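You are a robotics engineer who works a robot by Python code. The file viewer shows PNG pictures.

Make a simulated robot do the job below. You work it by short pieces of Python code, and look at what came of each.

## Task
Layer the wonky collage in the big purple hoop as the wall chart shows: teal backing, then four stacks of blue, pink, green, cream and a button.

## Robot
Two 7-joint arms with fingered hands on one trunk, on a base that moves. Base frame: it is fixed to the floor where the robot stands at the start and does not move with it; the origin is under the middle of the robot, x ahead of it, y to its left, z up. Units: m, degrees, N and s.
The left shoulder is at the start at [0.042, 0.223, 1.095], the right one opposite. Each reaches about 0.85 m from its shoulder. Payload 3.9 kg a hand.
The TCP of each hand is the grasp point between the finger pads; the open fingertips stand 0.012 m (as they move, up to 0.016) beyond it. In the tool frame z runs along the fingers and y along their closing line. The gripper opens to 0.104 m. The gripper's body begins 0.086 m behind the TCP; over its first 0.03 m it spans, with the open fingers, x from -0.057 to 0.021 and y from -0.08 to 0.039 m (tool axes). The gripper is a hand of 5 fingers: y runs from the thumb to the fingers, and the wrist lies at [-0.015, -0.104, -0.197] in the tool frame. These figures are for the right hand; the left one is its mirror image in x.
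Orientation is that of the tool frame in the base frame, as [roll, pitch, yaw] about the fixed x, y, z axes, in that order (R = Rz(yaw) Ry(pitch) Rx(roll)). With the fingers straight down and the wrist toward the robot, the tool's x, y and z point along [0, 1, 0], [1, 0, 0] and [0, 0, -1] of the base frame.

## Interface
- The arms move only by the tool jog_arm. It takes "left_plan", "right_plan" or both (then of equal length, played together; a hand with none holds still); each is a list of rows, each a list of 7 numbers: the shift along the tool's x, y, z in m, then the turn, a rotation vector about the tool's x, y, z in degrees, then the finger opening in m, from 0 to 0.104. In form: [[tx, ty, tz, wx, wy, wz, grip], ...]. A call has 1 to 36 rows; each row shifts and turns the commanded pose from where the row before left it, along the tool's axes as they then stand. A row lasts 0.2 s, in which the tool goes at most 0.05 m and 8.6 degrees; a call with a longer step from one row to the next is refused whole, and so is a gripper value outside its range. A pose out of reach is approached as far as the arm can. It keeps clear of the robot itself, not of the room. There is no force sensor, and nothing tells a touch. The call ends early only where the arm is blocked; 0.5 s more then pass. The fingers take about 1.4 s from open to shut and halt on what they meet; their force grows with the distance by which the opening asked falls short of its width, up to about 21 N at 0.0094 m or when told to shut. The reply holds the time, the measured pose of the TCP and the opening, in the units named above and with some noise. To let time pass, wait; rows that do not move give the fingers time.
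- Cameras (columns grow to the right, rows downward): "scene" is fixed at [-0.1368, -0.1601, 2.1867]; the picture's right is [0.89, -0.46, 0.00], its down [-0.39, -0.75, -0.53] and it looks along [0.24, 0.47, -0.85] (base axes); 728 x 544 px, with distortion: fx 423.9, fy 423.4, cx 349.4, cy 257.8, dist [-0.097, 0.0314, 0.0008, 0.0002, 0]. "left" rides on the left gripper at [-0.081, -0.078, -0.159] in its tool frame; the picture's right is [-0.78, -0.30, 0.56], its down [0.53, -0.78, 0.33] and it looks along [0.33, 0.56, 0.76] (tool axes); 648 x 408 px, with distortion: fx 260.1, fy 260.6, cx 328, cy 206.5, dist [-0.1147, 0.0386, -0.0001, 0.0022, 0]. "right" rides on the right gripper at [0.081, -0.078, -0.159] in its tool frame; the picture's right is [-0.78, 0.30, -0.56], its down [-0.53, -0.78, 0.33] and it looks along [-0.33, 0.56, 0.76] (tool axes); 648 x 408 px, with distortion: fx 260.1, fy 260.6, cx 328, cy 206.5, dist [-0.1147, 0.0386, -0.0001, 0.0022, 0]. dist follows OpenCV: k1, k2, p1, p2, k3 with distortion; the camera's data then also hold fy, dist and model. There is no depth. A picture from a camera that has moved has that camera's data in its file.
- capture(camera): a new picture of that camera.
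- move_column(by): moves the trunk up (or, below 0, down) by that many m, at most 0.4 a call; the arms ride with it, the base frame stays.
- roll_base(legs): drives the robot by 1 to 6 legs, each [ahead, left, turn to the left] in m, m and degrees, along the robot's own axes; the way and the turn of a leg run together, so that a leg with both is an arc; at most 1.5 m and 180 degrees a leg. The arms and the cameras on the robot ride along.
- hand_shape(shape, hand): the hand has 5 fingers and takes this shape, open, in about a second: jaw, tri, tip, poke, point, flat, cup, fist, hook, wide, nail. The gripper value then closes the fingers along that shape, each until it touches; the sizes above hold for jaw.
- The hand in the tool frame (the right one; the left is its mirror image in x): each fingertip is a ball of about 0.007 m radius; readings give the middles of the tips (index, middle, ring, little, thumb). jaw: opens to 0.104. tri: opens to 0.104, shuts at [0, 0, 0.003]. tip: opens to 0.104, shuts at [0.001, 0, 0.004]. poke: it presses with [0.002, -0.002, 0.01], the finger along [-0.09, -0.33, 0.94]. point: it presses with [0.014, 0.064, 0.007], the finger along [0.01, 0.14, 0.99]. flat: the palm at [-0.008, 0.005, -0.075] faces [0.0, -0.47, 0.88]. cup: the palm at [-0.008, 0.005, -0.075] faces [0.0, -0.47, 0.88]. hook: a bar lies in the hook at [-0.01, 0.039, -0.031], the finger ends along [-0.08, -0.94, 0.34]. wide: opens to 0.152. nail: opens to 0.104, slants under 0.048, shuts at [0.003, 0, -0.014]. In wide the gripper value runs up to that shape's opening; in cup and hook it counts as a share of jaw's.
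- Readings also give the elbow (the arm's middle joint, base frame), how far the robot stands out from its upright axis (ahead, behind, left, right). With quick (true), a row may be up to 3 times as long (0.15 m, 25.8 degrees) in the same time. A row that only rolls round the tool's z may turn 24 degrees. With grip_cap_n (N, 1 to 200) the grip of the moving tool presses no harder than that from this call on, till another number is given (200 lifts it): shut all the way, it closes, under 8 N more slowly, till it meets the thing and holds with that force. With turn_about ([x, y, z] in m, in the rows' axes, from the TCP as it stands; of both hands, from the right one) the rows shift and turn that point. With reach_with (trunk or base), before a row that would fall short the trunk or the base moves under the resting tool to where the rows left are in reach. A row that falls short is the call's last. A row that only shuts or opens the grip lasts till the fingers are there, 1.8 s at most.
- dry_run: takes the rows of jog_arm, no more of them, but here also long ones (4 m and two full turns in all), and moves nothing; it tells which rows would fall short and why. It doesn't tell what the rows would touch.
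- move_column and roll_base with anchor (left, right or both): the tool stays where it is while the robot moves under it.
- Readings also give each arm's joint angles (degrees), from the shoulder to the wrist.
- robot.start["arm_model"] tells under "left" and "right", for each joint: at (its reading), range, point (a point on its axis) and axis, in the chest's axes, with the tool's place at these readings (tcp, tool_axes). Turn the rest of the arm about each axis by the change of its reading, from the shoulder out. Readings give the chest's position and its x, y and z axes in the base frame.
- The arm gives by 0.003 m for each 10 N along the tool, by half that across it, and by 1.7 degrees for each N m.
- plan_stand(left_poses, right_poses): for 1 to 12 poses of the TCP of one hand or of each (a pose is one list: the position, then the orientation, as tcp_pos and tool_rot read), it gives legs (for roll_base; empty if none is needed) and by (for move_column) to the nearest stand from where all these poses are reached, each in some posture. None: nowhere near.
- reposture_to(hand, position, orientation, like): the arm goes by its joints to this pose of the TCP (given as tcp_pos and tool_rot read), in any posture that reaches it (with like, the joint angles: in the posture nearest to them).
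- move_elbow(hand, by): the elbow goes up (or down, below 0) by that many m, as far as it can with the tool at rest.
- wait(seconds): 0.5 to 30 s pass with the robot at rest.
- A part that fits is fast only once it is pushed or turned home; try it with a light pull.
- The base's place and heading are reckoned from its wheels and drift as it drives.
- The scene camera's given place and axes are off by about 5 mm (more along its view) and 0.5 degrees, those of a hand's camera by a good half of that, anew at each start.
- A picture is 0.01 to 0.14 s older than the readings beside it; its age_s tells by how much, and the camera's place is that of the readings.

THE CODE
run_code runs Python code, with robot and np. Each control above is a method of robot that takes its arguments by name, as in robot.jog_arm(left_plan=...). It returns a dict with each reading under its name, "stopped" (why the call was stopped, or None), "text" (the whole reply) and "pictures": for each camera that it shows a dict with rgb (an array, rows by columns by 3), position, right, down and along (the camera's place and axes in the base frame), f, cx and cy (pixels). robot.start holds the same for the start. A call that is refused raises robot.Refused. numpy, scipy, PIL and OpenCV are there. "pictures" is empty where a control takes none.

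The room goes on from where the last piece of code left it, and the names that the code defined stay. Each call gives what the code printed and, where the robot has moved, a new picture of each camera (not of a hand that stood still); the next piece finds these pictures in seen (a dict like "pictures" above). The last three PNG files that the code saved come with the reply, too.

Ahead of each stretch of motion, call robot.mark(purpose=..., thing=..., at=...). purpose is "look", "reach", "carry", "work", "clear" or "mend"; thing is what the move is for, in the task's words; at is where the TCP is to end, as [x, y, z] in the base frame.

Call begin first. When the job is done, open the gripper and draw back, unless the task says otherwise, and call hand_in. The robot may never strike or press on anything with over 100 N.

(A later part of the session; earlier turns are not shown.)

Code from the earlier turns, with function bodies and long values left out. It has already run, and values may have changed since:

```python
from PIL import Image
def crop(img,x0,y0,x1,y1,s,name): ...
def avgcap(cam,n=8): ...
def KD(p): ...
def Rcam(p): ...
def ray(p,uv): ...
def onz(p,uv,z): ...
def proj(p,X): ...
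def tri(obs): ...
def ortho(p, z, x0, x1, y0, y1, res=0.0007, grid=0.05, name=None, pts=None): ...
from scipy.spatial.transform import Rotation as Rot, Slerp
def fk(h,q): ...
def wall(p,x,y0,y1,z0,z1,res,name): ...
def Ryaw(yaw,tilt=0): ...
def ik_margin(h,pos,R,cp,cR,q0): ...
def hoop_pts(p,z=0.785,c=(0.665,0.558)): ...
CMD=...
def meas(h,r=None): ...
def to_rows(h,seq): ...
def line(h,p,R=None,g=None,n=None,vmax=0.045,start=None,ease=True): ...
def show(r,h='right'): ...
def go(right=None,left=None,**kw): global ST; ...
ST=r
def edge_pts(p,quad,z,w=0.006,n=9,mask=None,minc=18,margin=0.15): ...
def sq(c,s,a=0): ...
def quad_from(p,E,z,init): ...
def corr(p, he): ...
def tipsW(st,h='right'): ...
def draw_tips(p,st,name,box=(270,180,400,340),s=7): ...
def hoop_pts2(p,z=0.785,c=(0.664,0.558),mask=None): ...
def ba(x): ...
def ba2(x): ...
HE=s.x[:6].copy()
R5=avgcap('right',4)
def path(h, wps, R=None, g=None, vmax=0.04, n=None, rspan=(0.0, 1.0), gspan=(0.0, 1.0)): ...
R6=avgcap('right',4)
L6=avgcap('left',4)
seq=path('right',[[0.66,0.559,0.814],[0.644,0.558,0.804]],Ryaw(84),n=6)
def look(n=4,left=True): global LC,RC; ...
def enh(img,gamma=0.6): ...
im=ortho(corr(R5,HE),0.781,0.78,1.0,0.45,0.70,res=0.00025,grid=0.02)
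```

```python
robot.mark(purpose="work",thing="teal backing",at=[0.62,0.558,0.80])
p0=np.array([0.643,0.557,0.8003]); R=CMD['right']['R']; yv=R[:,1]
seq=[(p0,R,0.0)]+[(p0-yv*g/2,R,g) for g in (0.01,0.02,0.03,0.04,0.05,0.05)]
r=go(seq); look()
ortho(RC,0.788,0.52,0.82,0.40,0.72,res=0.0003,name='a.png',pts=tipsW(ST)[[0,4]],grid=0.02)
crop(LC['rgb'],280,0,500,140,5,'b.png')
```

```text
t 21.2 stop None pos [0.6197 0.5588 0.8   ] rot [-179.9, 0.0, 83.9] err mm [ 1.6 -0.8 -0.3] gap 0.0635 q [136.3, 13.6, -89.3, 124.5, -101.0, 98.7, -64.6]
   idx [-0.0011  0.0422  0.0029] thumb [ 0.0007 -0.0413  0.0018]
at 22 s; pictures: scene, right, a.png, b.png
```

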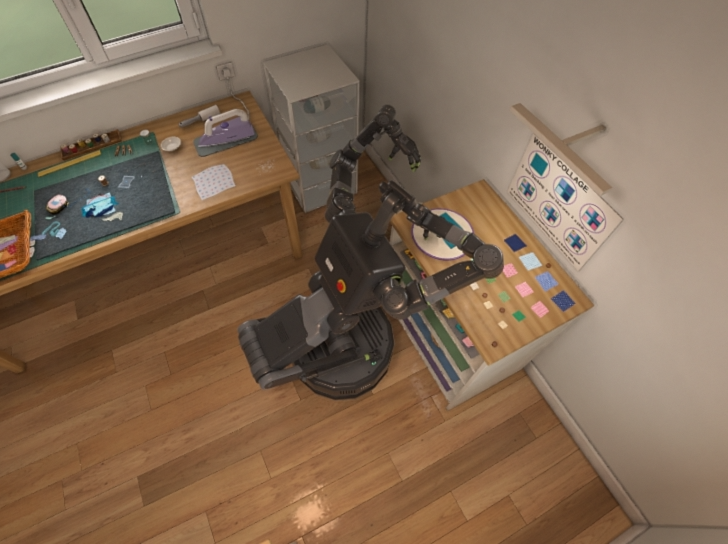

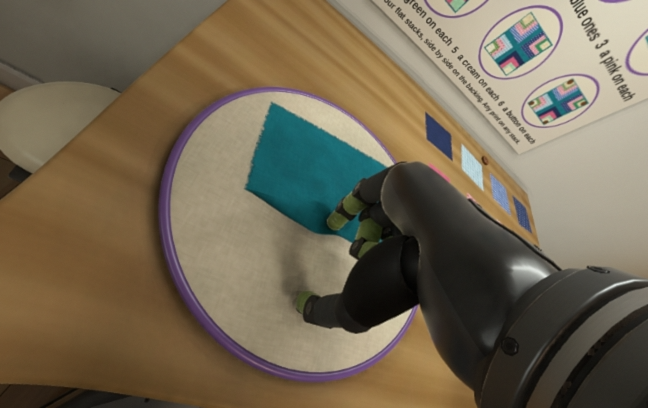

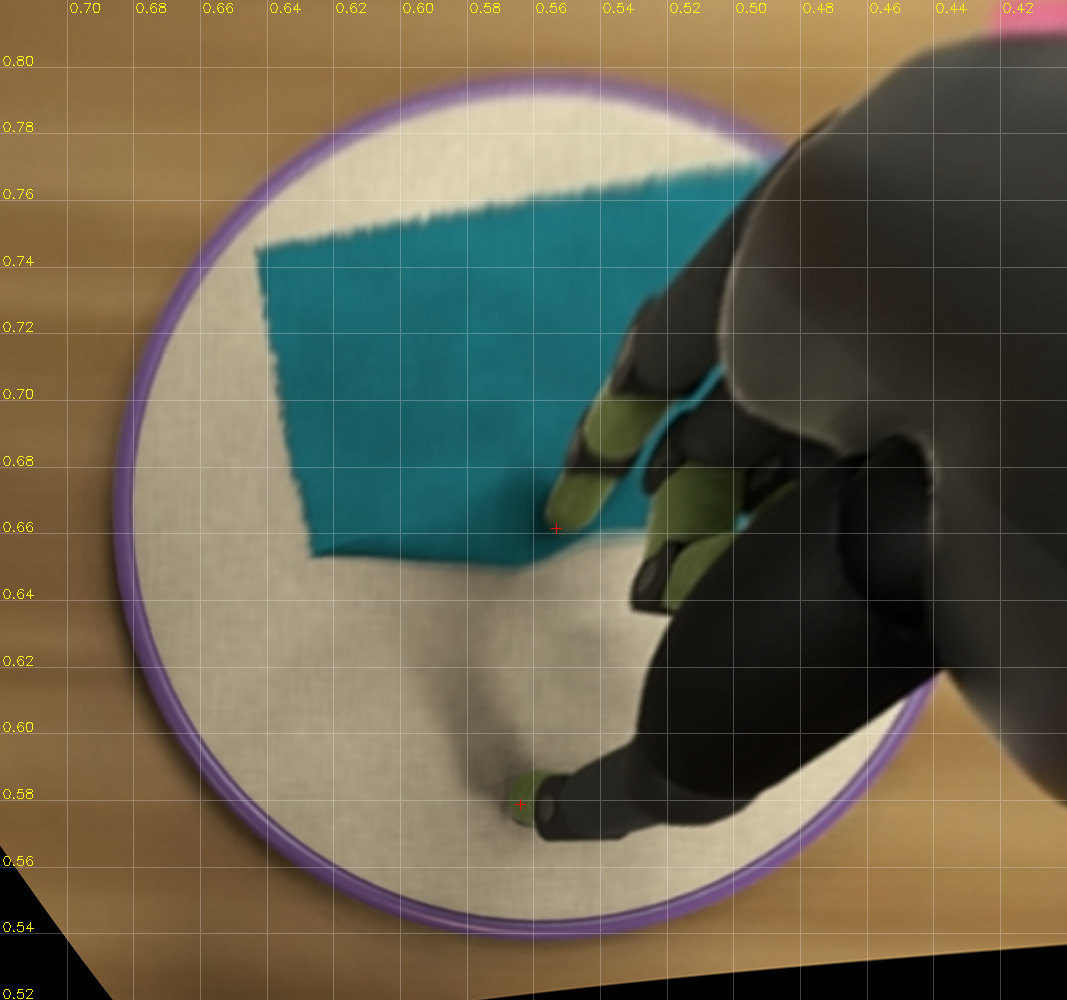

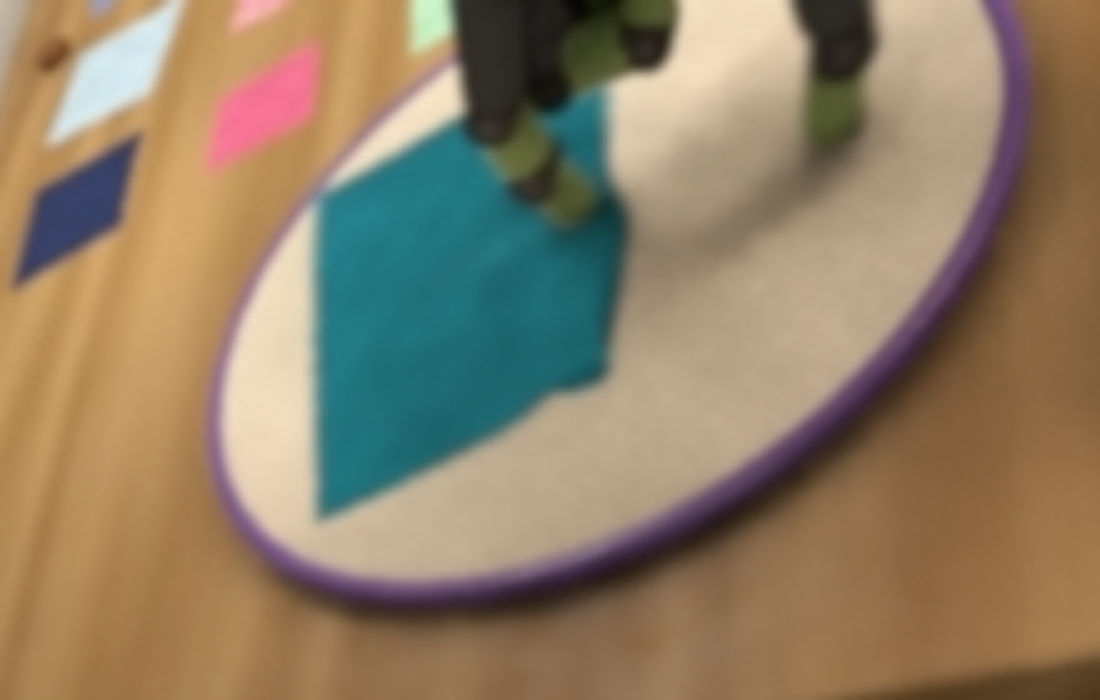

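```python
look(12)
crop(enh(RC['rgb']),230,150,380,270,9,'a.png')
L=avgcap('left',16); crop(enh(L['rgb']),330,20,430,120,10,'b.png')
print(ST['text'])
```

```text
time: 21.2
left_tcp_pos: [0.6604, 0.8917, 0.8921]
left_tool_rot: [-180.0, -0.1, 29.9]
left_finger_gap: 0.1036
left_shape: jaw
left_fingertips: [[-0.0057, 0.0582, 0.0024], [0.0109, 0.0594, 0.0044], [0.0281, 0.0599, -0.0002], [0.0428, 0.0563, -0.0197], [-0.0003, -0.0592, 0.0023]]
left_joint angles: [85.6, 60.5, -11.5, 101.3, 103.4, -111.3, -19.4]
left_elbow: [0.4531, 1.0513, 0.8474]
right_tcp_pos: [0.6197, 0.5588, 0.8]
right_tool_rot: [-179.9, 0.0, 83.9]
right_finger_gap: 0.0635
right_shape: tip
right_fingertips: [[-0.0011, 0.0422, 0.0029], [-0.0099, -0.0041, -0.048], [-0.0244, -0.0074, -0.0546], [-0.0358, -0.0086, -0.0618], [0.0007, -0.0413, 0.0018]]
right_joint angles: [136.3, 13.6, -89.3, 124.5, -101.0, 98.7, -64.6]
right_elbow: [0.594, 0.2664, 1.035]
right joints allow a turn about the tool's z of: [280.0, -80.0]
trunk travel left (down, up): [-0.055, 0.336]
robot x, y, heading: [0.1813, 0.5425, 0.2]
stands out: [0.556, 0.456, 0.582, 0.341]
chest position: [0.2639, 0.5461, 0.9175]
chest axes: [[0.9206, 0.0002, -0.3905], [-0.001, 1.0, -0.0017], [0.3905, 0.002, 0.9206]]
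at 22 s; pictures: a.png, b.png
```

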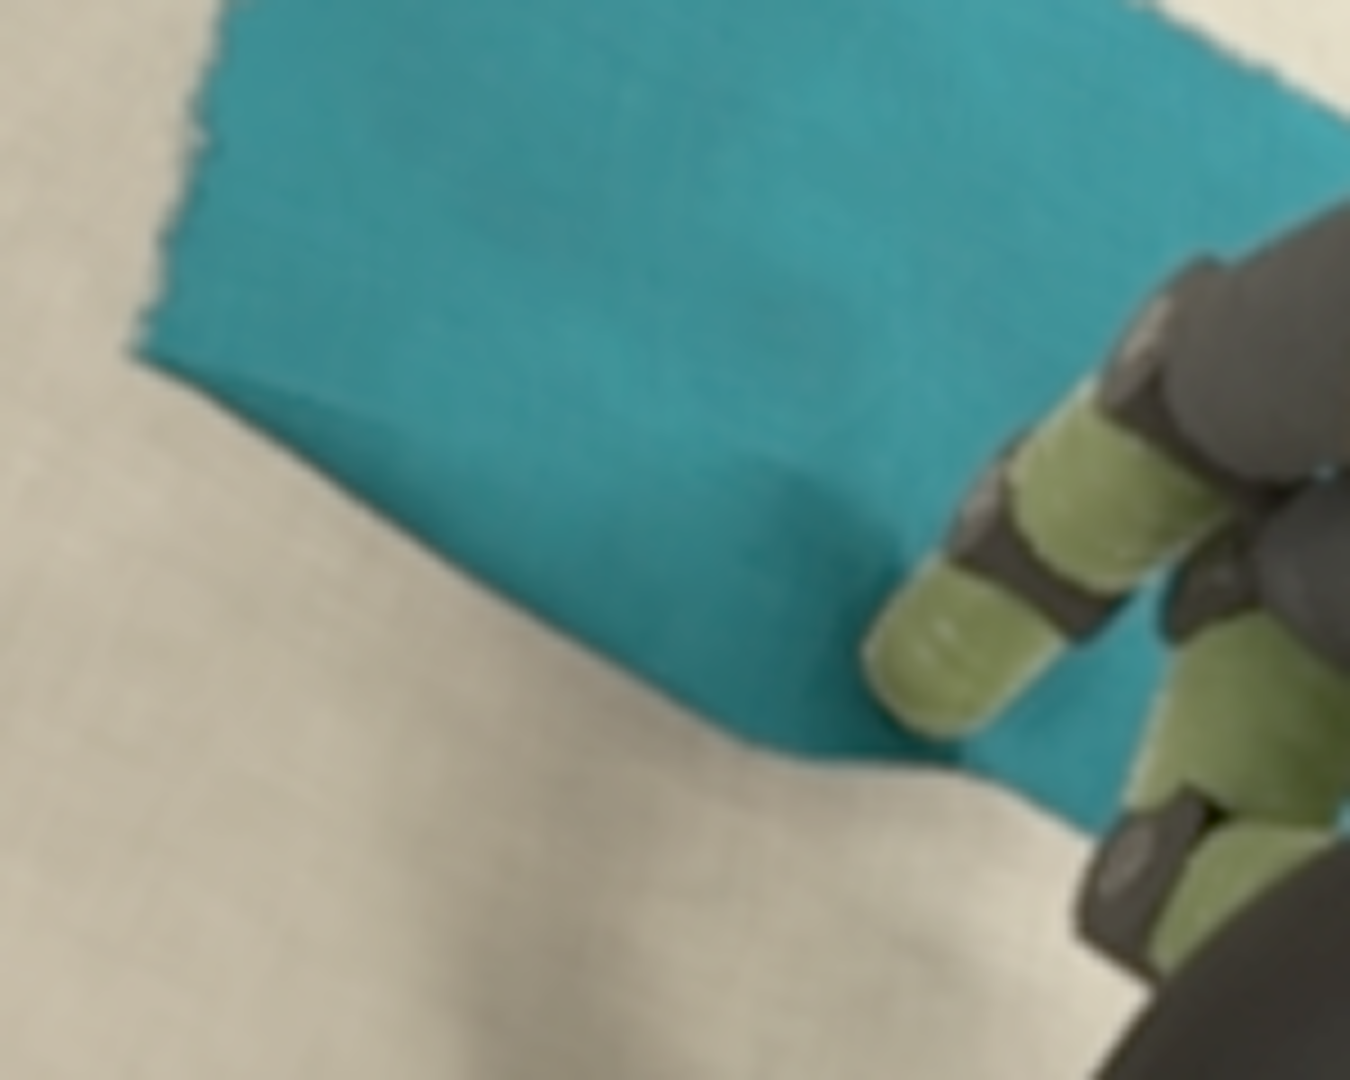

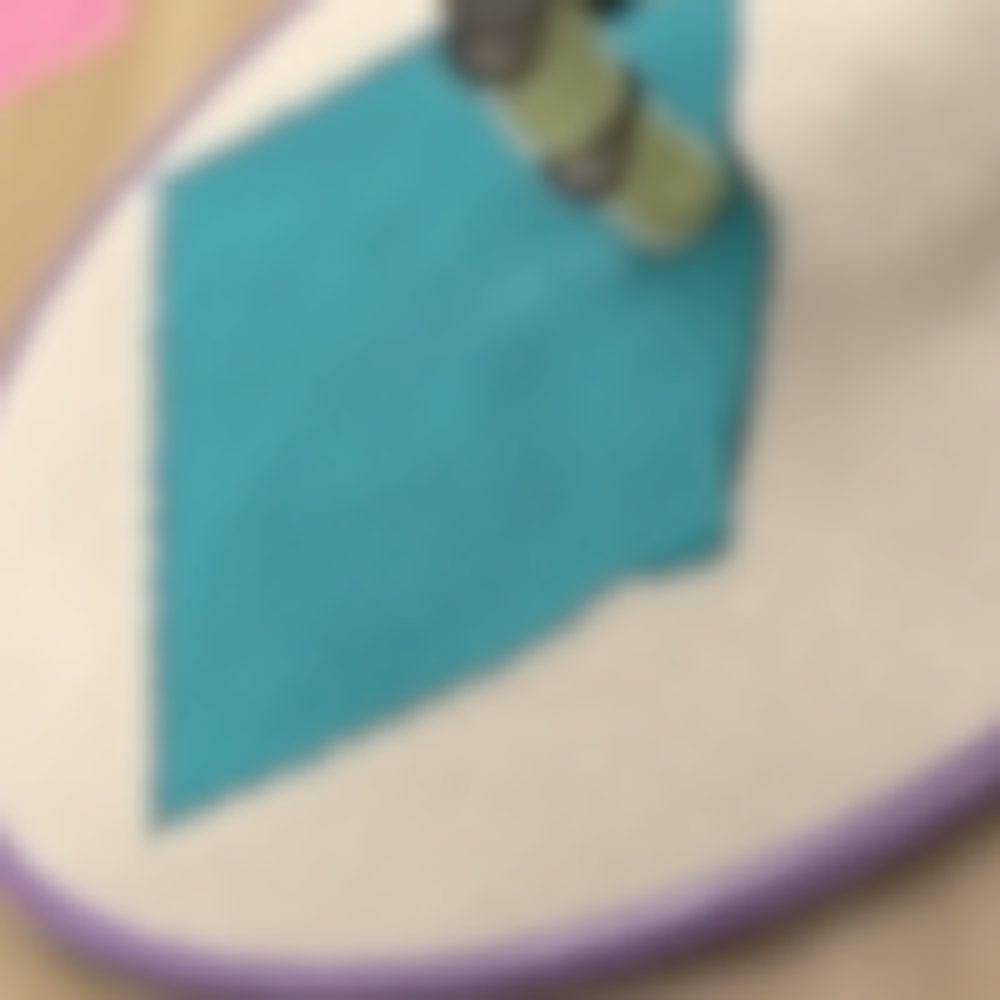

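```python
ortho(L,0.789,0.60,0.82,0.42,0.70,res=0.00025,name='a.png',grid=0.02)
ortho(RC,0.789,0.60,0.82,0.42,0.70,res=0.00025,name='b.png',grid=0.02)
def rot2(a):
    a=np.radians(a); return np.array([[np.cos(a),-np.sin(a)],[np.sin(a),np.cos(a)]])
def pair(M,ang,half=0.072,dy=25):
    e2=rot2(ang)@[0,1]
    return (np.r_[np.array(M[:2])-half*e2,M[2]],Ryaw(90+ang+dy)),(np.r_[np.array(M[:2])+half*e2,M[2]],Ryaw(90+ang-dy))
keys=[((0.70,0.60,0.86),10,0.14),((0.756,0.563,0.83),10,0.072),((0.756,0.563,0.80),10,0.072),((0.75,0.563,0.90),8,0.072),((0.67,0.56,0.965),3,0.072),((0.575,0.557,0.965),0,0.072),((0.66,0.557,0.89),0,0.072),((0.745,0.557,0.80),0,0.072)]
sr=[(*pair(M,a,h)[0],0.012) for M,a,h in keys]; sl=[(*pair(M,a,h)[1],0.012) for M,a,h in keys]
print(robot.dry_run(right_plan=to_rows('right',sr),left_plan=to_rows('left',sl))['text'])
cp=np.array(ST['chest position']); cR=np.array(ST['chest axes']).T
for (p,R,g),(p2,R2_,g2) in zip(sr,sl):
    print(*ik_margin('right',p,R,cp,cR,np.array(ST['right_joint angles'])),'|',*ik_margin('left',p2,R2_,cp,cR,np.array(ST['left_joint angles'])))
```

```text
every row is in reach
left fingertips at the last pose, as now bent (base frame): [[0.797, 0.599, 0.796], [0.805, 0.614, 0.795], [0.813, 0.629, 0.799], [0.817, 0.644, 0.818], [0.693, 0.654, 0.797]]
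right fingertips at the last pose, as now bent (base frame): [[0.775, 0.498, 0.794], [0.746, 0.475, 0.846], [0.75, 0.459, 0.852], [0.754, 0.449, 0.859], [0.717, 0.472, 0.795]]
0.0 30.0 [ 128.   42.  -79.  112.  -94.   76. -142.] [0.55 0.12 0.97] | 0.0 17.0 [119.  58. -63. 127.  82. -92.  52.] [0.48 1.04 0.93]
0.0 29.0 [ 126.   35.  -84.  103.  -98.   70. -143.] [0.57 0.15 0.97] | 0.0 24.0 [115.  37. -69. 113.  68. -91.  58.] [0.57 0.95 0.92]
0.0 30.0 [ 124.   36.  -87.  105. -101.   67. -142.] [0.57 0.14 0.96] | 0.0 24.0 [109.  37. -67. 115.  64. -91.  58.] [0.57 0.95 0.89]
0.0 28.0 [ 130.   33.  -77.   99.  -93.   79. -144.] [0.57 0.16 0.99] | 0.0 24.0 [127.  36. -71. 107.  79. -91.  54.] [0.57 0.95 0.98]
0.0 25.0 [ 140.   34.  -71.  108.  -86.   90. -129.] [0.55 0.15 1.04] | 0.0 23.0 [143.  39. -73. 112.  95. -92.  55.] [0.53 0.96 1.04]
0.0 21.0 [ 148.   37.  -68.  123.  -77.   93. -112.] [0.52 0.14 1.07] | 0.0 20.0 [147.  41. -67. 124. 104. -94.  65.] [0.51 0.97 1.06]
0.0 23.0 [ 135.   38.  -76.  121.  -93.   86. -119.] [0.55 0.14 1.01] | 0.0 21.0 [128.  41. -67. 123.  85. -91.  58.] [0.55 0.97 0.98]
0.0 32.0 [ 128.   37.  -90.  112. -105.   71. -125.] [0.56 0.14 0.97] | 0.0 24.0 [102.  36. -59. 114.  64. -91.  44.] [0.57 0.94 0.86]
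at 22 s; pictures: scene, a.png, b.png
```

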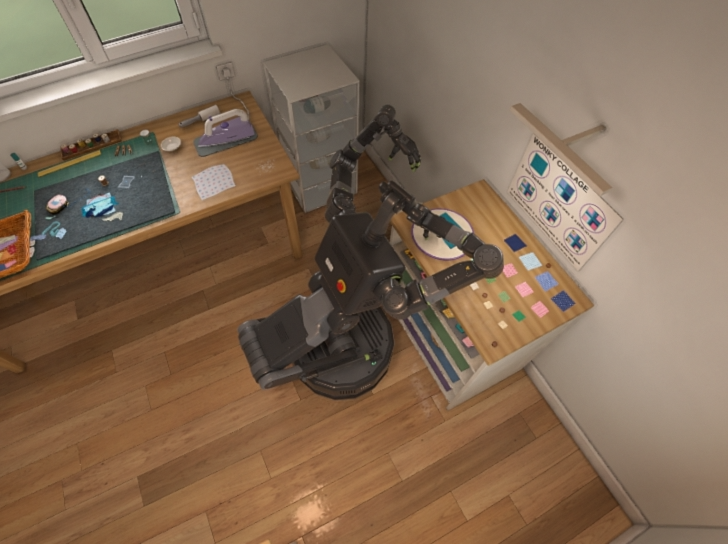

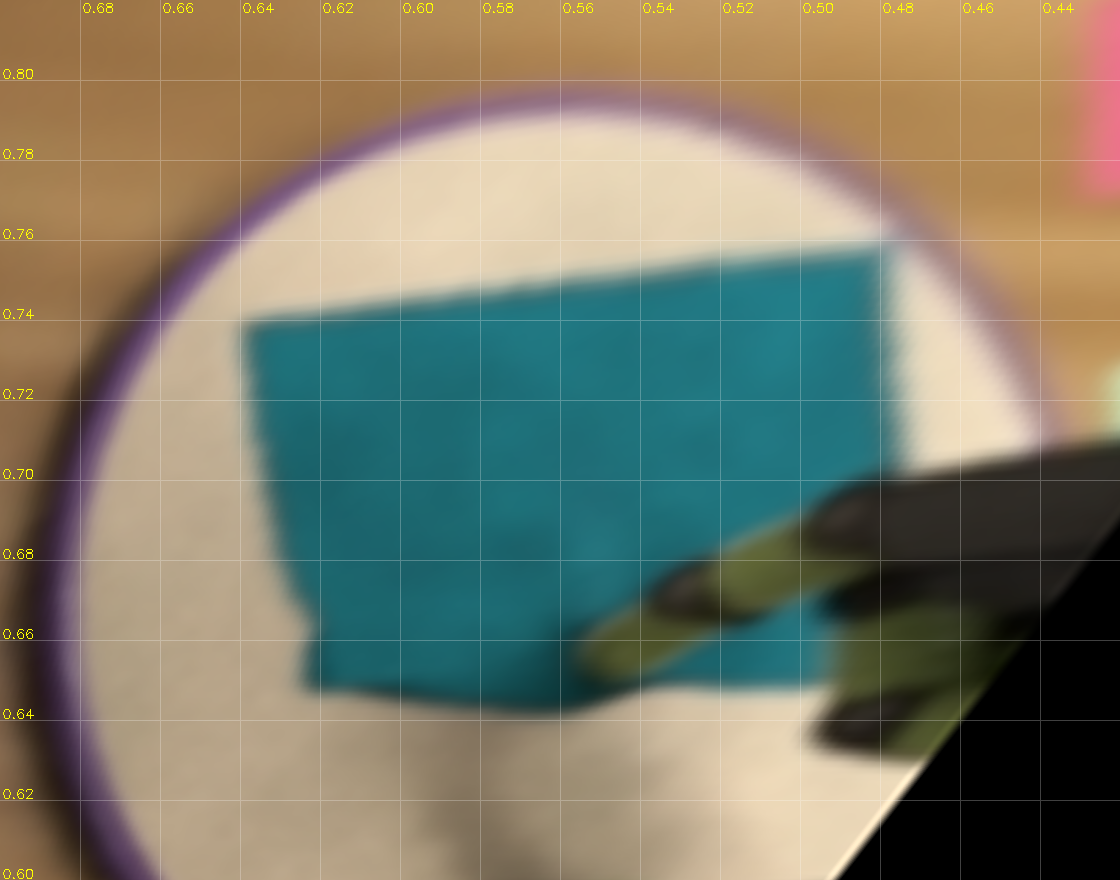

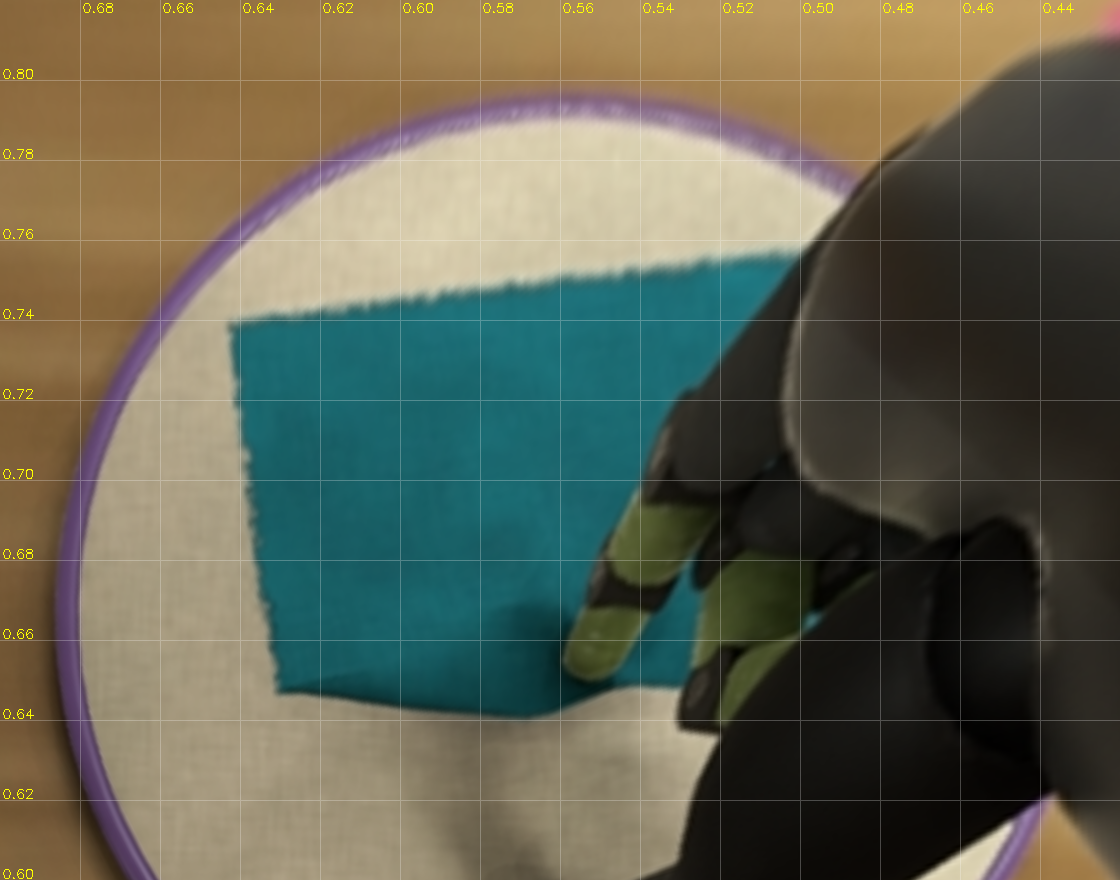

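```python
robot.mark(purpose="mend",thing="teal backing",at=[0.754,0.489,0.80])
ST=robot.hand_shape(shape='tip',hand='left'); print(ST['left_fingertips'],ST['right_fingertips'],ST['right_finger_gap'])
(pr,Rr),(pl,Rl)=pair((0.745,0.561,0.808),7.3,0.073)
sr=path('right',[[0.632,0.553,0.822],[0.70,0.515,0.84],pr+[-0.006,0.003,0.015],pr],Rr,0.012,n=13,rspan=(0.1,0.85),gspan=(0.25,0.7))
sl=path('left',[[0.70,0.76,0.875],pl+[-0.003,0.01,0.02],pl],Rl,0.012,n=13,rspan=(0.0,0.85),gspan=(0,0.7))
d=robot.dry_run(right_plan=to_rows('right',sr),left_plan=to_rows('left',sl))['text']; print(d)
if 'short' not in d:
    r=go(sr,sl); look()
    ortho(RC,0.789,0.62,0.82,0.42,0.70,res=0.00025,name='a.png',grid=0.02,pts=np.r_[tipsW(ST)[[0,4]],tipsW(ST,'left')[[0,4]]])
    ortho(LC,0.789,0.62,0.82,0.42,0.70,res=0.00025,name='b.png',grid=0.02,pts=np.r_[tipsW(ST)[[0,4]],tipsW(ST,'left')[[0,4]]])
```

```text
[[0.0006, 0.0579, 0.0018], [0.0095, -0.0034, -0.043], [0.0255, -0.008, -0.0499], [0.0359, -0.0091, -0.0549], [-0.0003, -0.0592, 0.0023]] [[-0.0003, 0.03, 0.0037], [-0.0099, -0.0041, -0.048], [-0.0244, -0.0074, -0.0546], [-0.0358, -0.0086, -0.0618], [0.0003, -0.0316, 0.0015]] 0.0457
every row is in reach
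left fingertips at the last pose, as now bent (base frame): [[0.793, 0.616, 0.805], [0.737, 0.643, 0.85], [0.738, 0.66, 0.858], [0.74, 0.671, 0.864], [0.68, 0.652, 0.805]]
right fingertips at the last pose, as now bent (base frame): [[0.781, 0.505, 0.801], [0.757, 0.479, 0.854], [0.763, 0.464, 0.86], [0.768, 0.454, 0.867], [0.728, 0.472, 0.804]]
t 26.9 stop None pos [0.7563 0.4883 0.8062] rot [-179.9, -0.1, 121.9] err mm [ 2.  -0.3 -1.8] gap 0.0117 q [124.4, 37.3, -85.7, 108.9, -102.2, 69.8, -136.1]
   idx [0.0008 0.0135 0.0047] thumb [-0.0002 -0.0147  0.003 ]
t 26.9 stop None pos [0.7372 0.6306 0.8065] rot [-179.6, 0.0, 72.4] err mm [ 1.5 -2.8 -1.5] gap 0.0124 q [97.8, 31.2, -51.7, 116.0, 58.2, -102.0, 50.0]
   idx [-0.0008  0.0129  0.0039] thumb [-0.0003 -0.0139  0.0031]
at 27 s; pictures: scene, right, left, a.png, b.png
```

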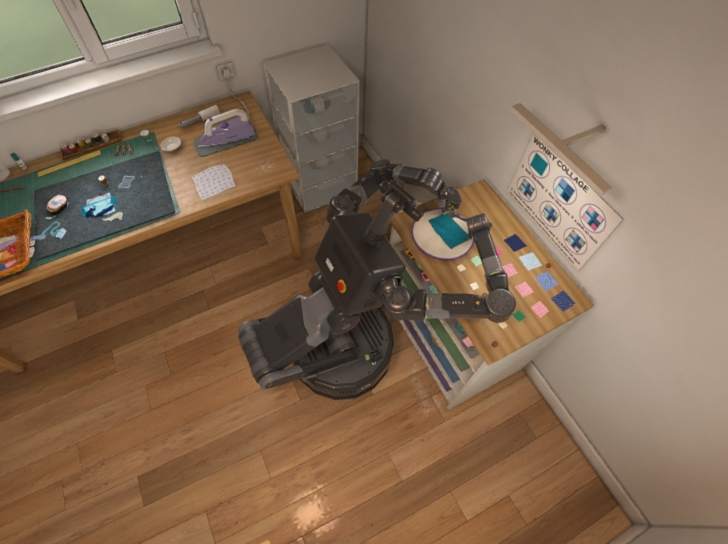

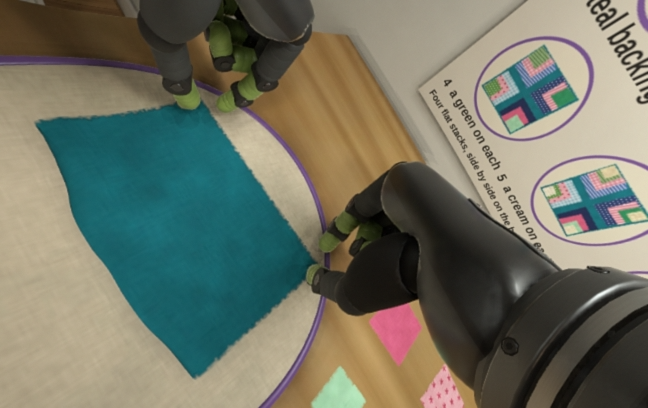

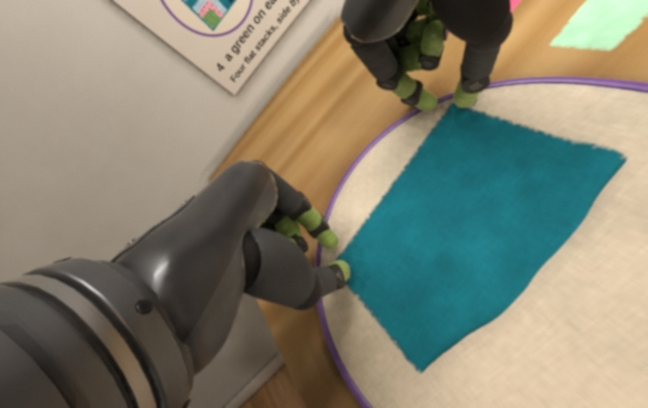

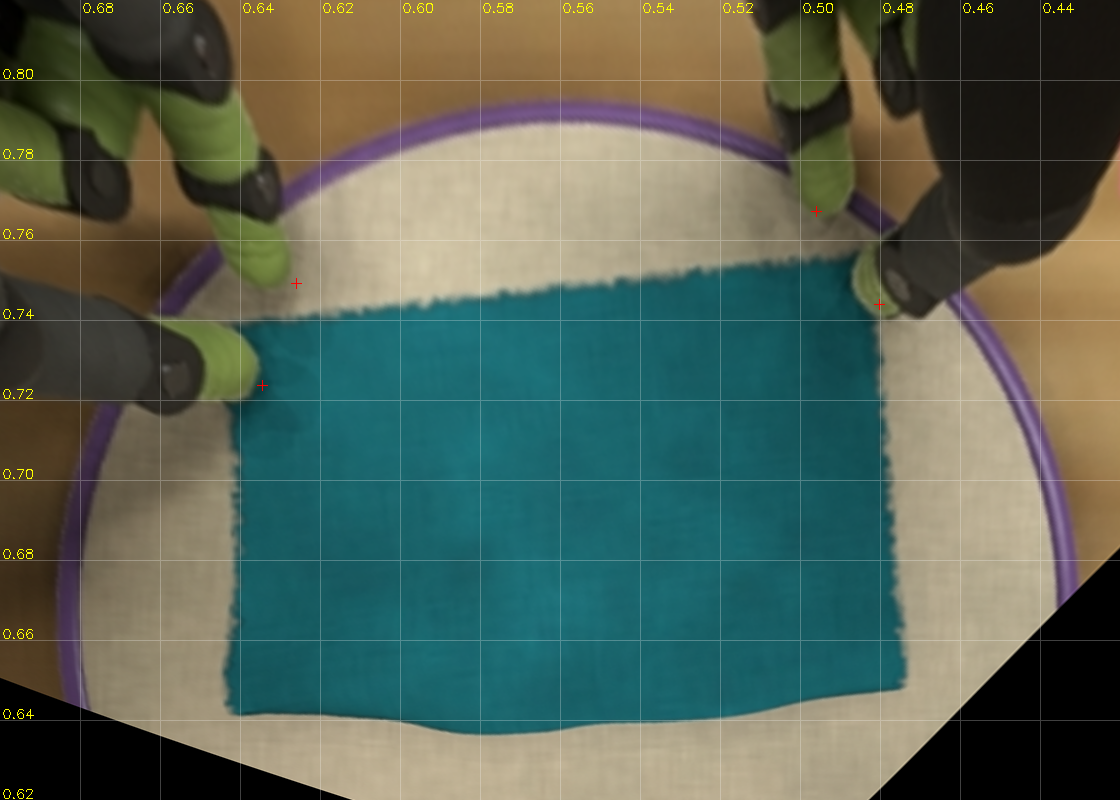

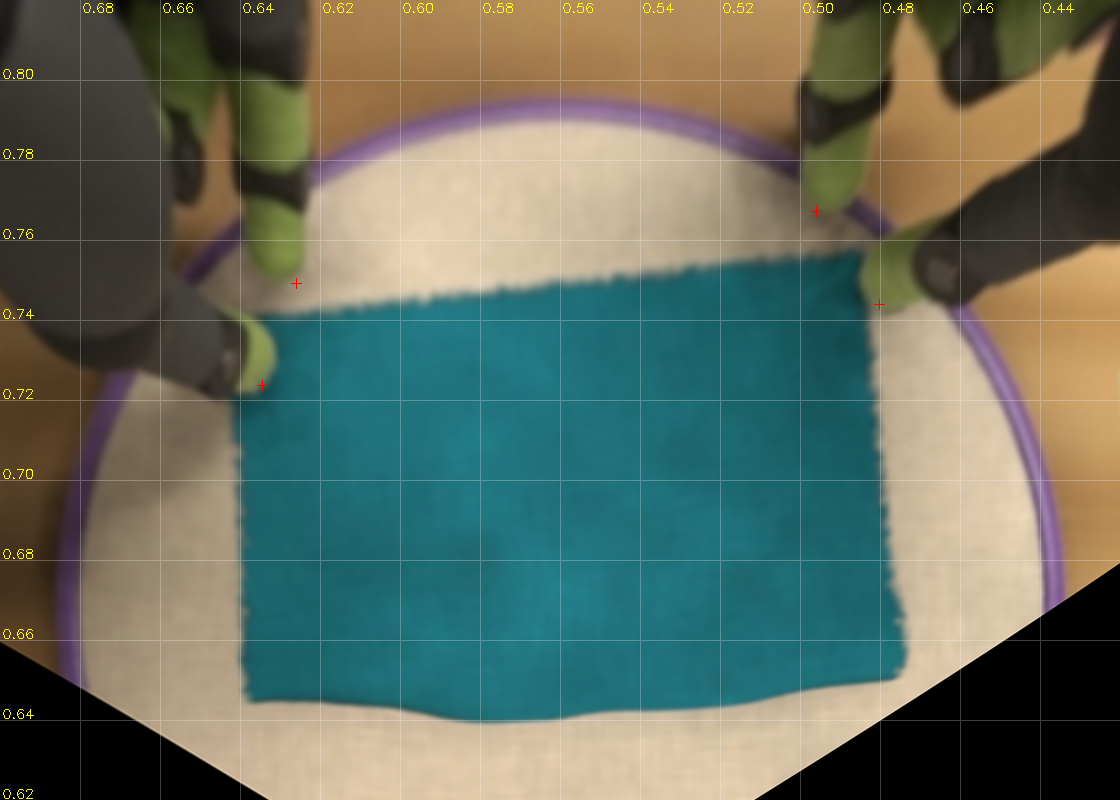

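```python
def sync(h='right',k=1.0,z=True):
    p,R=meas(h); d=k*(p-CMD[h]['p'])
    if not z: d[2]=0
    CMD[h]['p']=CMD[h]['p']+d
    rv=Rot.from_matrix(CMD[h]['R'].T@R).as_rotvec(); CMD[h]['R']=CMD[h]['R']@Rot.from_rotvec(rv*0.5*k).as_matrix()
sync('right');sync('left')
pr=np.array([0.752,0.4925,0.7988]); pl=np.array([0.7365,0.633,0.7988])
sr=line('right',pr,Rr,n=3)+[(pr,Rr,0.012),(pr,Rr,0.0)]
sl=line('left',pl,Rl,n=3)+[(pl,Rl,0.012),(pl,Rl,0.0)]
r=go(sr,sl); look()
crop(enh(RC['rgb']),150,60,390,320,4,'a.png'); crop(enh(LC['rgb']),280,60,520,320,4,'b.png')
```

```text
t 29.0 stop None pos [0.7508 0.4935 0.8035] rot [-179.9, -0.1, 122.4] err mm [-1.2  1.   4.7] gap 0.0002 q [124.2, 36.8, -85.7, 109.6, -102.9, 69.6, -135.3]
   idx [0.0024 0.0052 0.0055] thumb [ 0.0002 -0.0047  0.0036]
t 29.0 stop None pos [0.736  0.6352 0.8017] rot [180.0, 0.3, 72.5] err mm [-0.5  2.2  2.9] gap 0.0002 q [97.9, 32.6, -52.5, 116.9, 58.4, -100.5, 50.6]
   idx [-0.0018  0.0033  0.004 ] thumb [ 0.0005 -0.0062  0.0036]
at 30 s; pictures: scene, right, left, a.png, b.png
```

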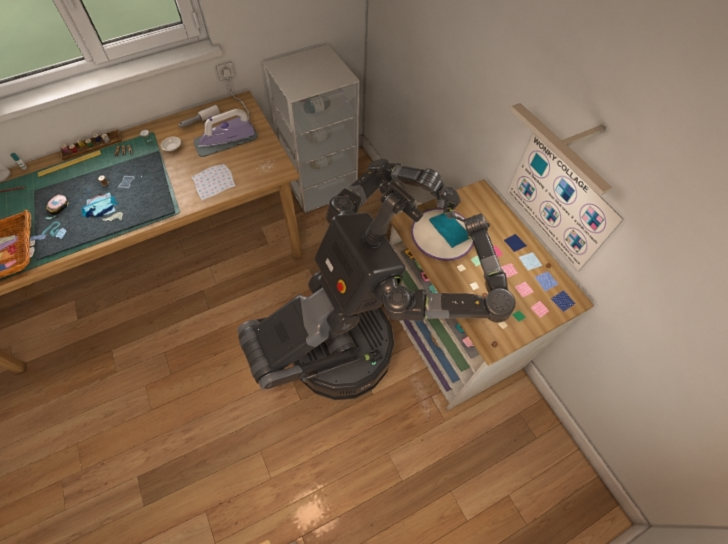

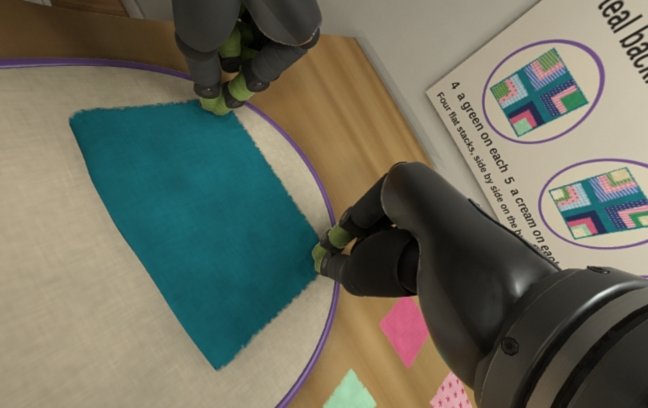

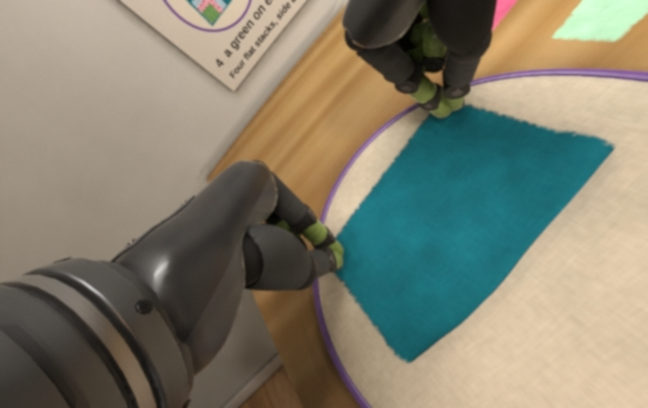

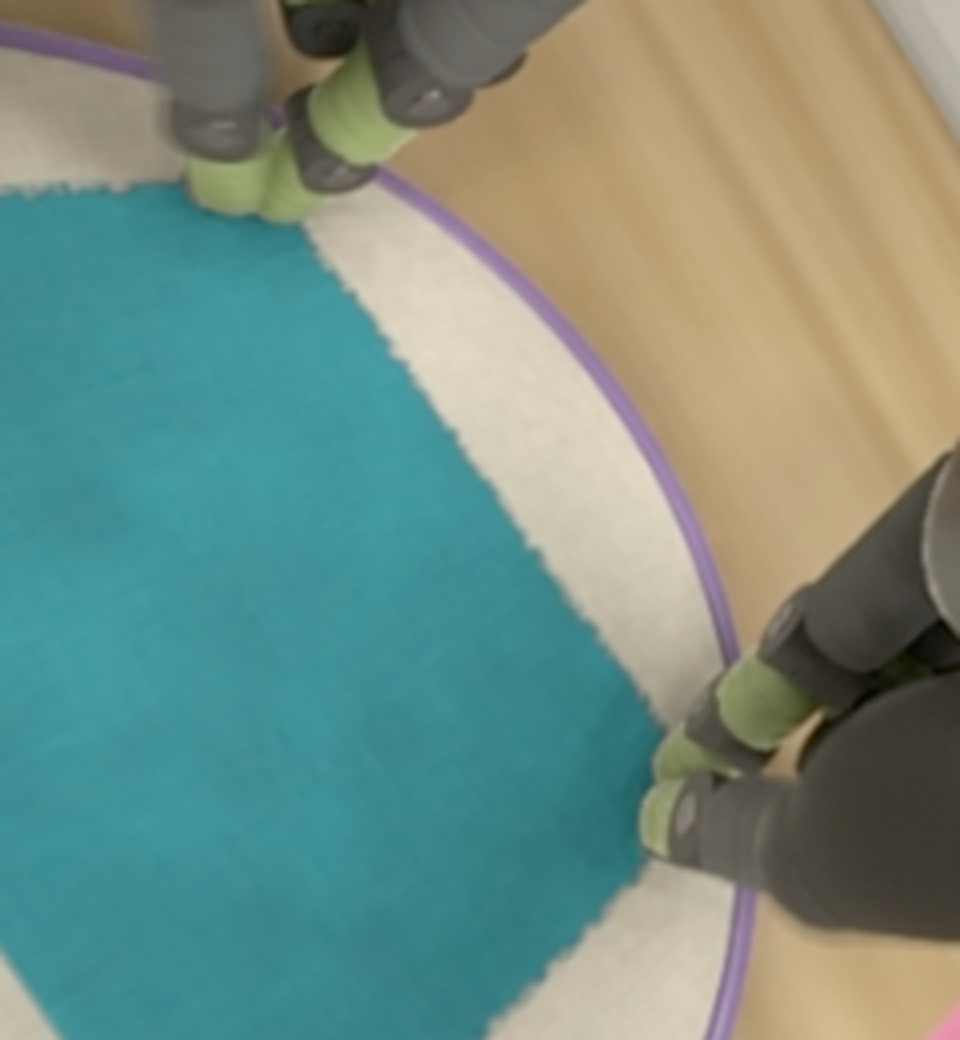

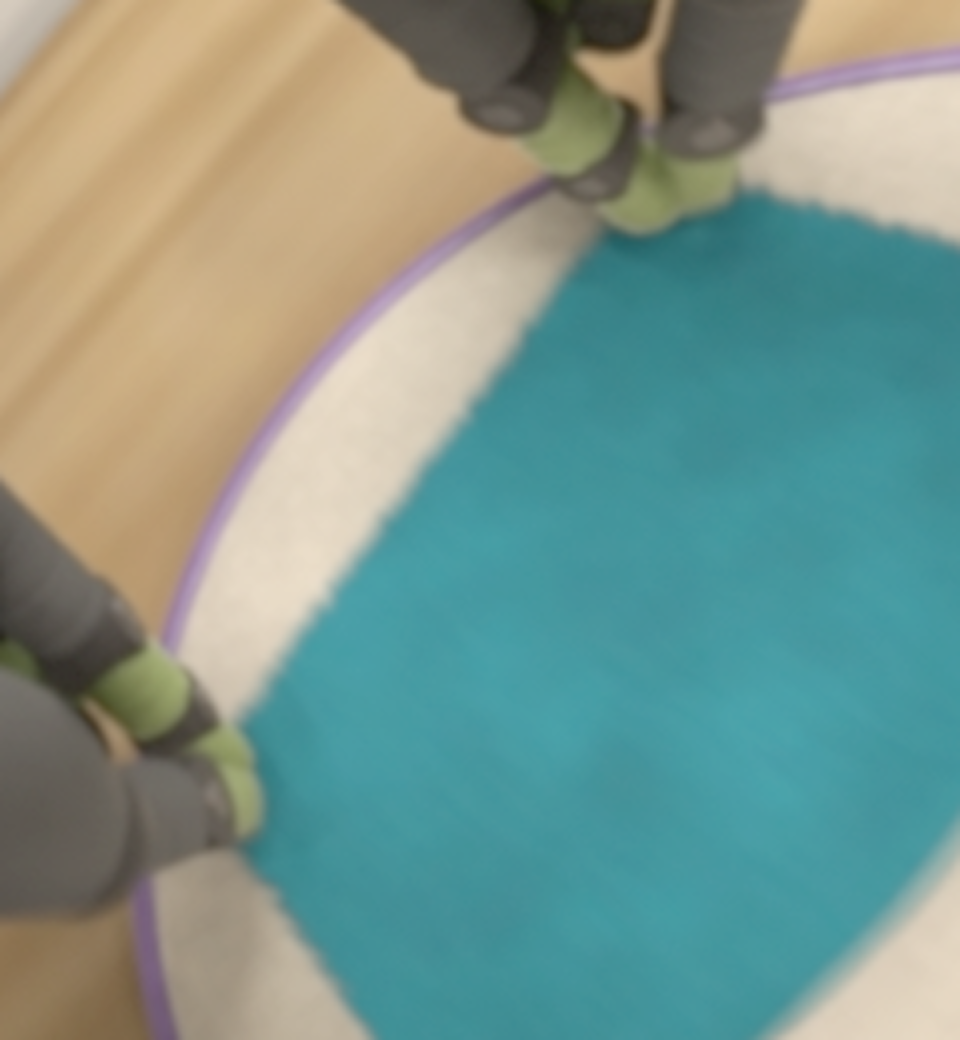

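```python
robot.mark(purpose="mend",thing="teal backing",at=[0.752,0.4925,0.85])
sr=line('right',pr+[0.005,0,0.05],n=5); sl=line('left',pl+[0.005,0,0.05],n=5)
r=go(sr,sl); look()
```

```text
t 31.1 stop None pos [0.7571 0.4942 0.8474] rot [-179.8, -0.1, 122.4] err mm [ 0.1  1.7 -1.4] gap 0.0002 q [128.7, 35.4, -83.3, 105.3, -96.8, 73.1, -138.8]
   idx [0.0021 0.003  0.0037] thumb [-0.0036 -0.0045  0.0029]
t 31.1 stop None pos [0.7429 0.6348 0.8489] rot [-179.9, 0.1, 72.4] err mm [1.4 1.8 0.1] gap 0.0002 q [106.3, 31.9, -53.3, 112.4, 64.8, -101.9, 50.3]
   idx [-0.005  -0.0099 -0.0022] thumb [ 0.0056  0.0062 -0.0004]
at 32 s; pictures: scene, right, left
```

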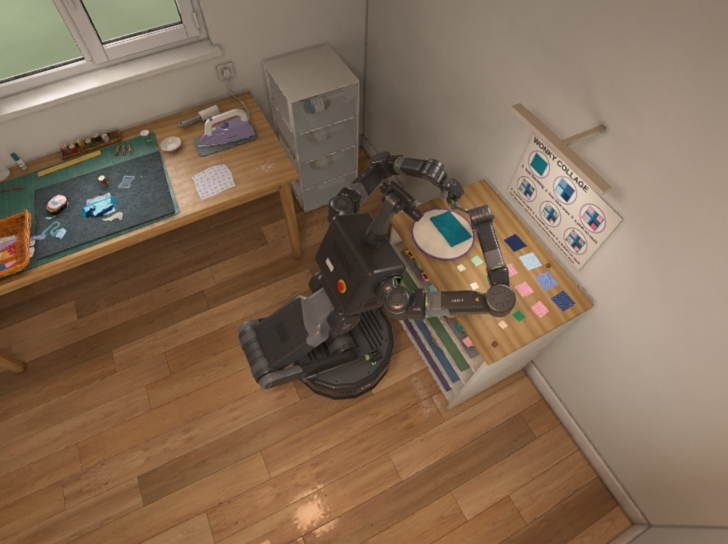

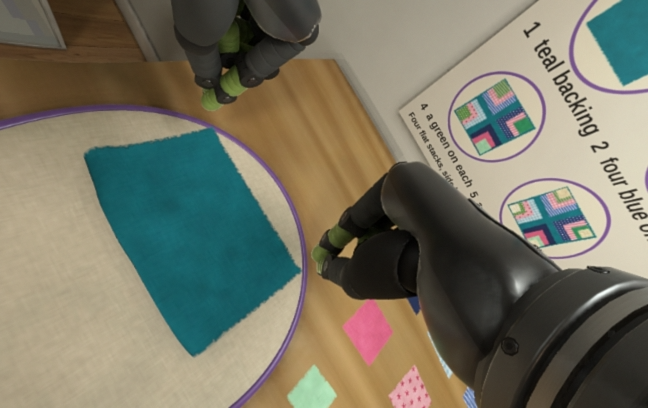

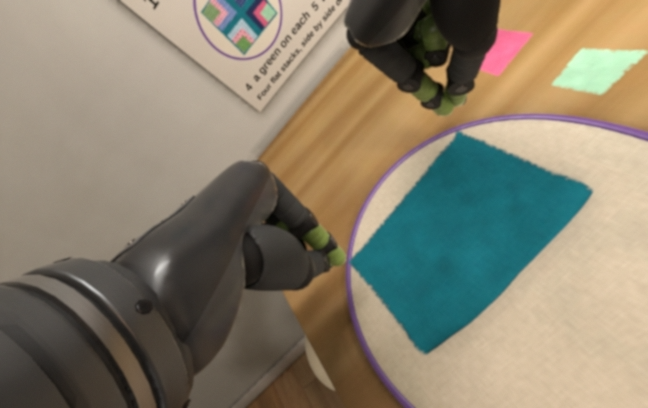

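```python
ortho(RC,0.791,0.60,0.82,0.42,0.70,res=0.00025,name='a.png',grid=0.02)
ortho(LC,0.791,0.60,0.82,0.42,0.70,res=0.00025,name='b.png',grid=0.02)
```

```text
at 32 s; pictures: a.png, b.png
```

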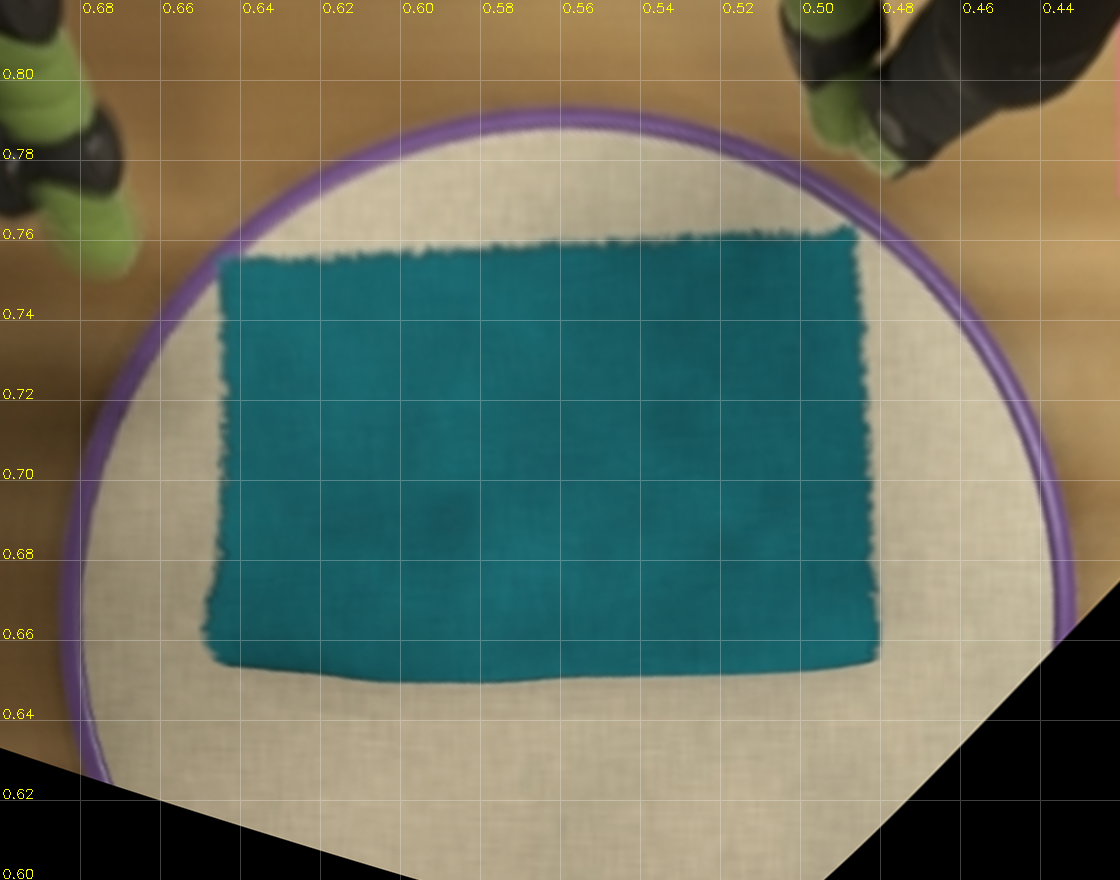

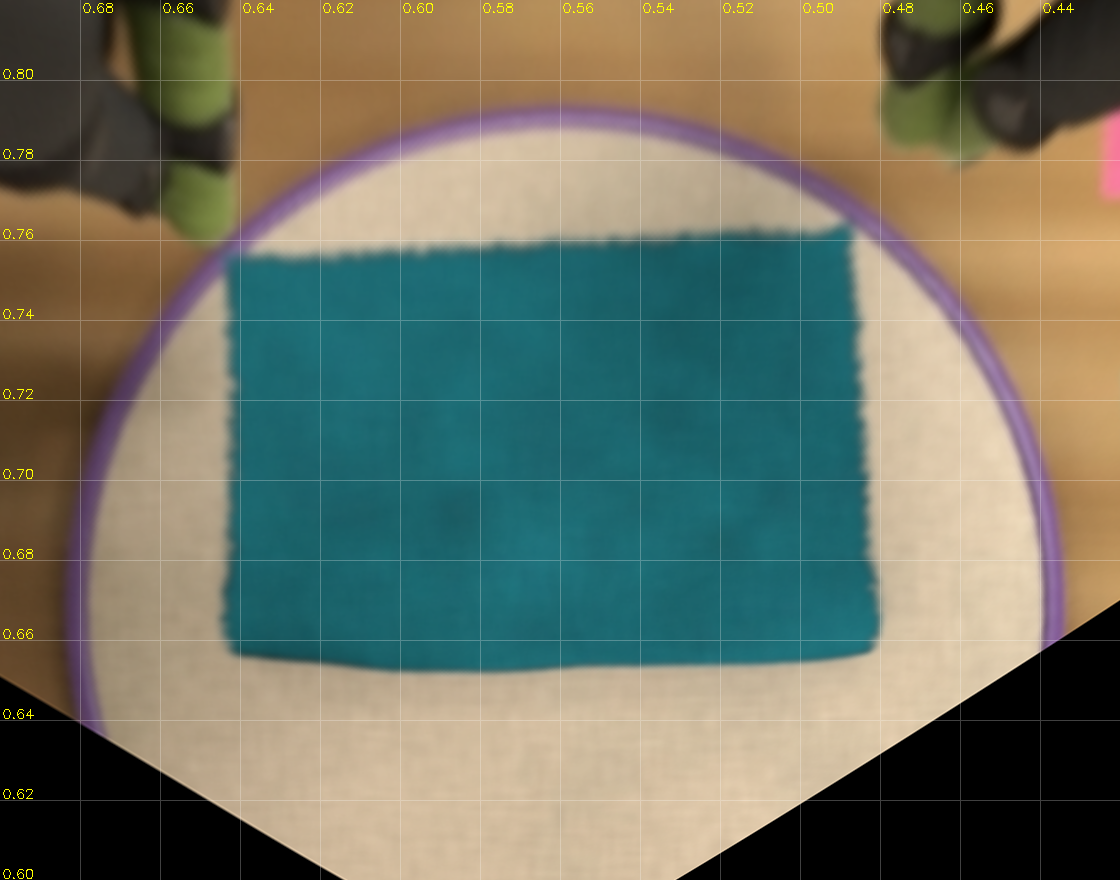

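```python
sync('right',0.7);sync('left',0.7)
ang=2.5; e1=rot2(ang)@[1,0]; e2=rot2(ang)@[0,1]
pr=np.r_[np.array([0.7625,0.487])-0.017*e1+0.017*e2,0.8008]; pl=np.r_[np.array([0.756,0.644])-0.017*e1-0.017*e2,0.8008]
Rr=Ryaw(90+ang+45); Rl=Ryaw(90+ang-45)
robot.mark(purpose="mend",thing="teal backing",at=pr.tolist())
sr=path('right',[pr+[0,0,0.02],pr],Rr,0.022,n=8,rspan=(0,0.65),gspan=(0,0.3))
sl=path('left',[pl+[0,0,0.02],pl],Rl,0.022,n=8,rspan=(0,0.65),gspan=(0,0.3))
d=robot.dry_run(right_plan=to_rows('right',sr),left_plan=to_rows('left',sl))['text']; print(d)
if 'short' not in d:
    r=go(sr,sl); look()
    ortho(RC,0.791,0.62,0.82,0.42,0.70,res=0.00025,name='a.png',grid=0.02,pts=np.r_[tipsW(ST)[[0,4]],tipsW(ST,'left')[[0,4]]])
```

```text
every row is in reach
left fingertips at the last pose, as now bent (base frame): [[0.734, 0.628, 0.8], [0.743, 0.637, 0.85], [0.751, 0.651, 0.857], [0.757, 0.66, 0.864], [0.744, 0.634, 0.801]]
right fingertips at the last pose, as now bent (base frame): [[0.741, 0.504, 0.798], [0.748, 0.494, 0.855], [0.758, 0.481, 0.863], [0.765, 0.473, 0.869], [0.745, 0.496, 0.798]]
t 33.8 stop None pos [0.7439 0.5019 0.8008] rot [179.9, 0.1, 137.5] err mm [-0.9 -1.3  0. ] gap 0.0213 q [122.1, 37.4, -83.9, 107.6, -95.1, 65.1, -153.7]
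   idx [0.0003 0.0179 0.0038] thumb [-0.0002 -0.0188  0.0025]
t 33.8 stop None pos [0.7395 0.6281 0.8025] rot [-180.0, 0.0, 47.6] err mm [-0.3  1.8  1.7] gap 0.0204 q [97.2, 35.6, -51.2, 111.6, 71.3, -88.4, 24.0]
   idx [0.0006 0.0182 0.0033] thumb [-0.0001 -0.0193  0.0031]
at 34 s; pictures: scene, right, left, a.png
```

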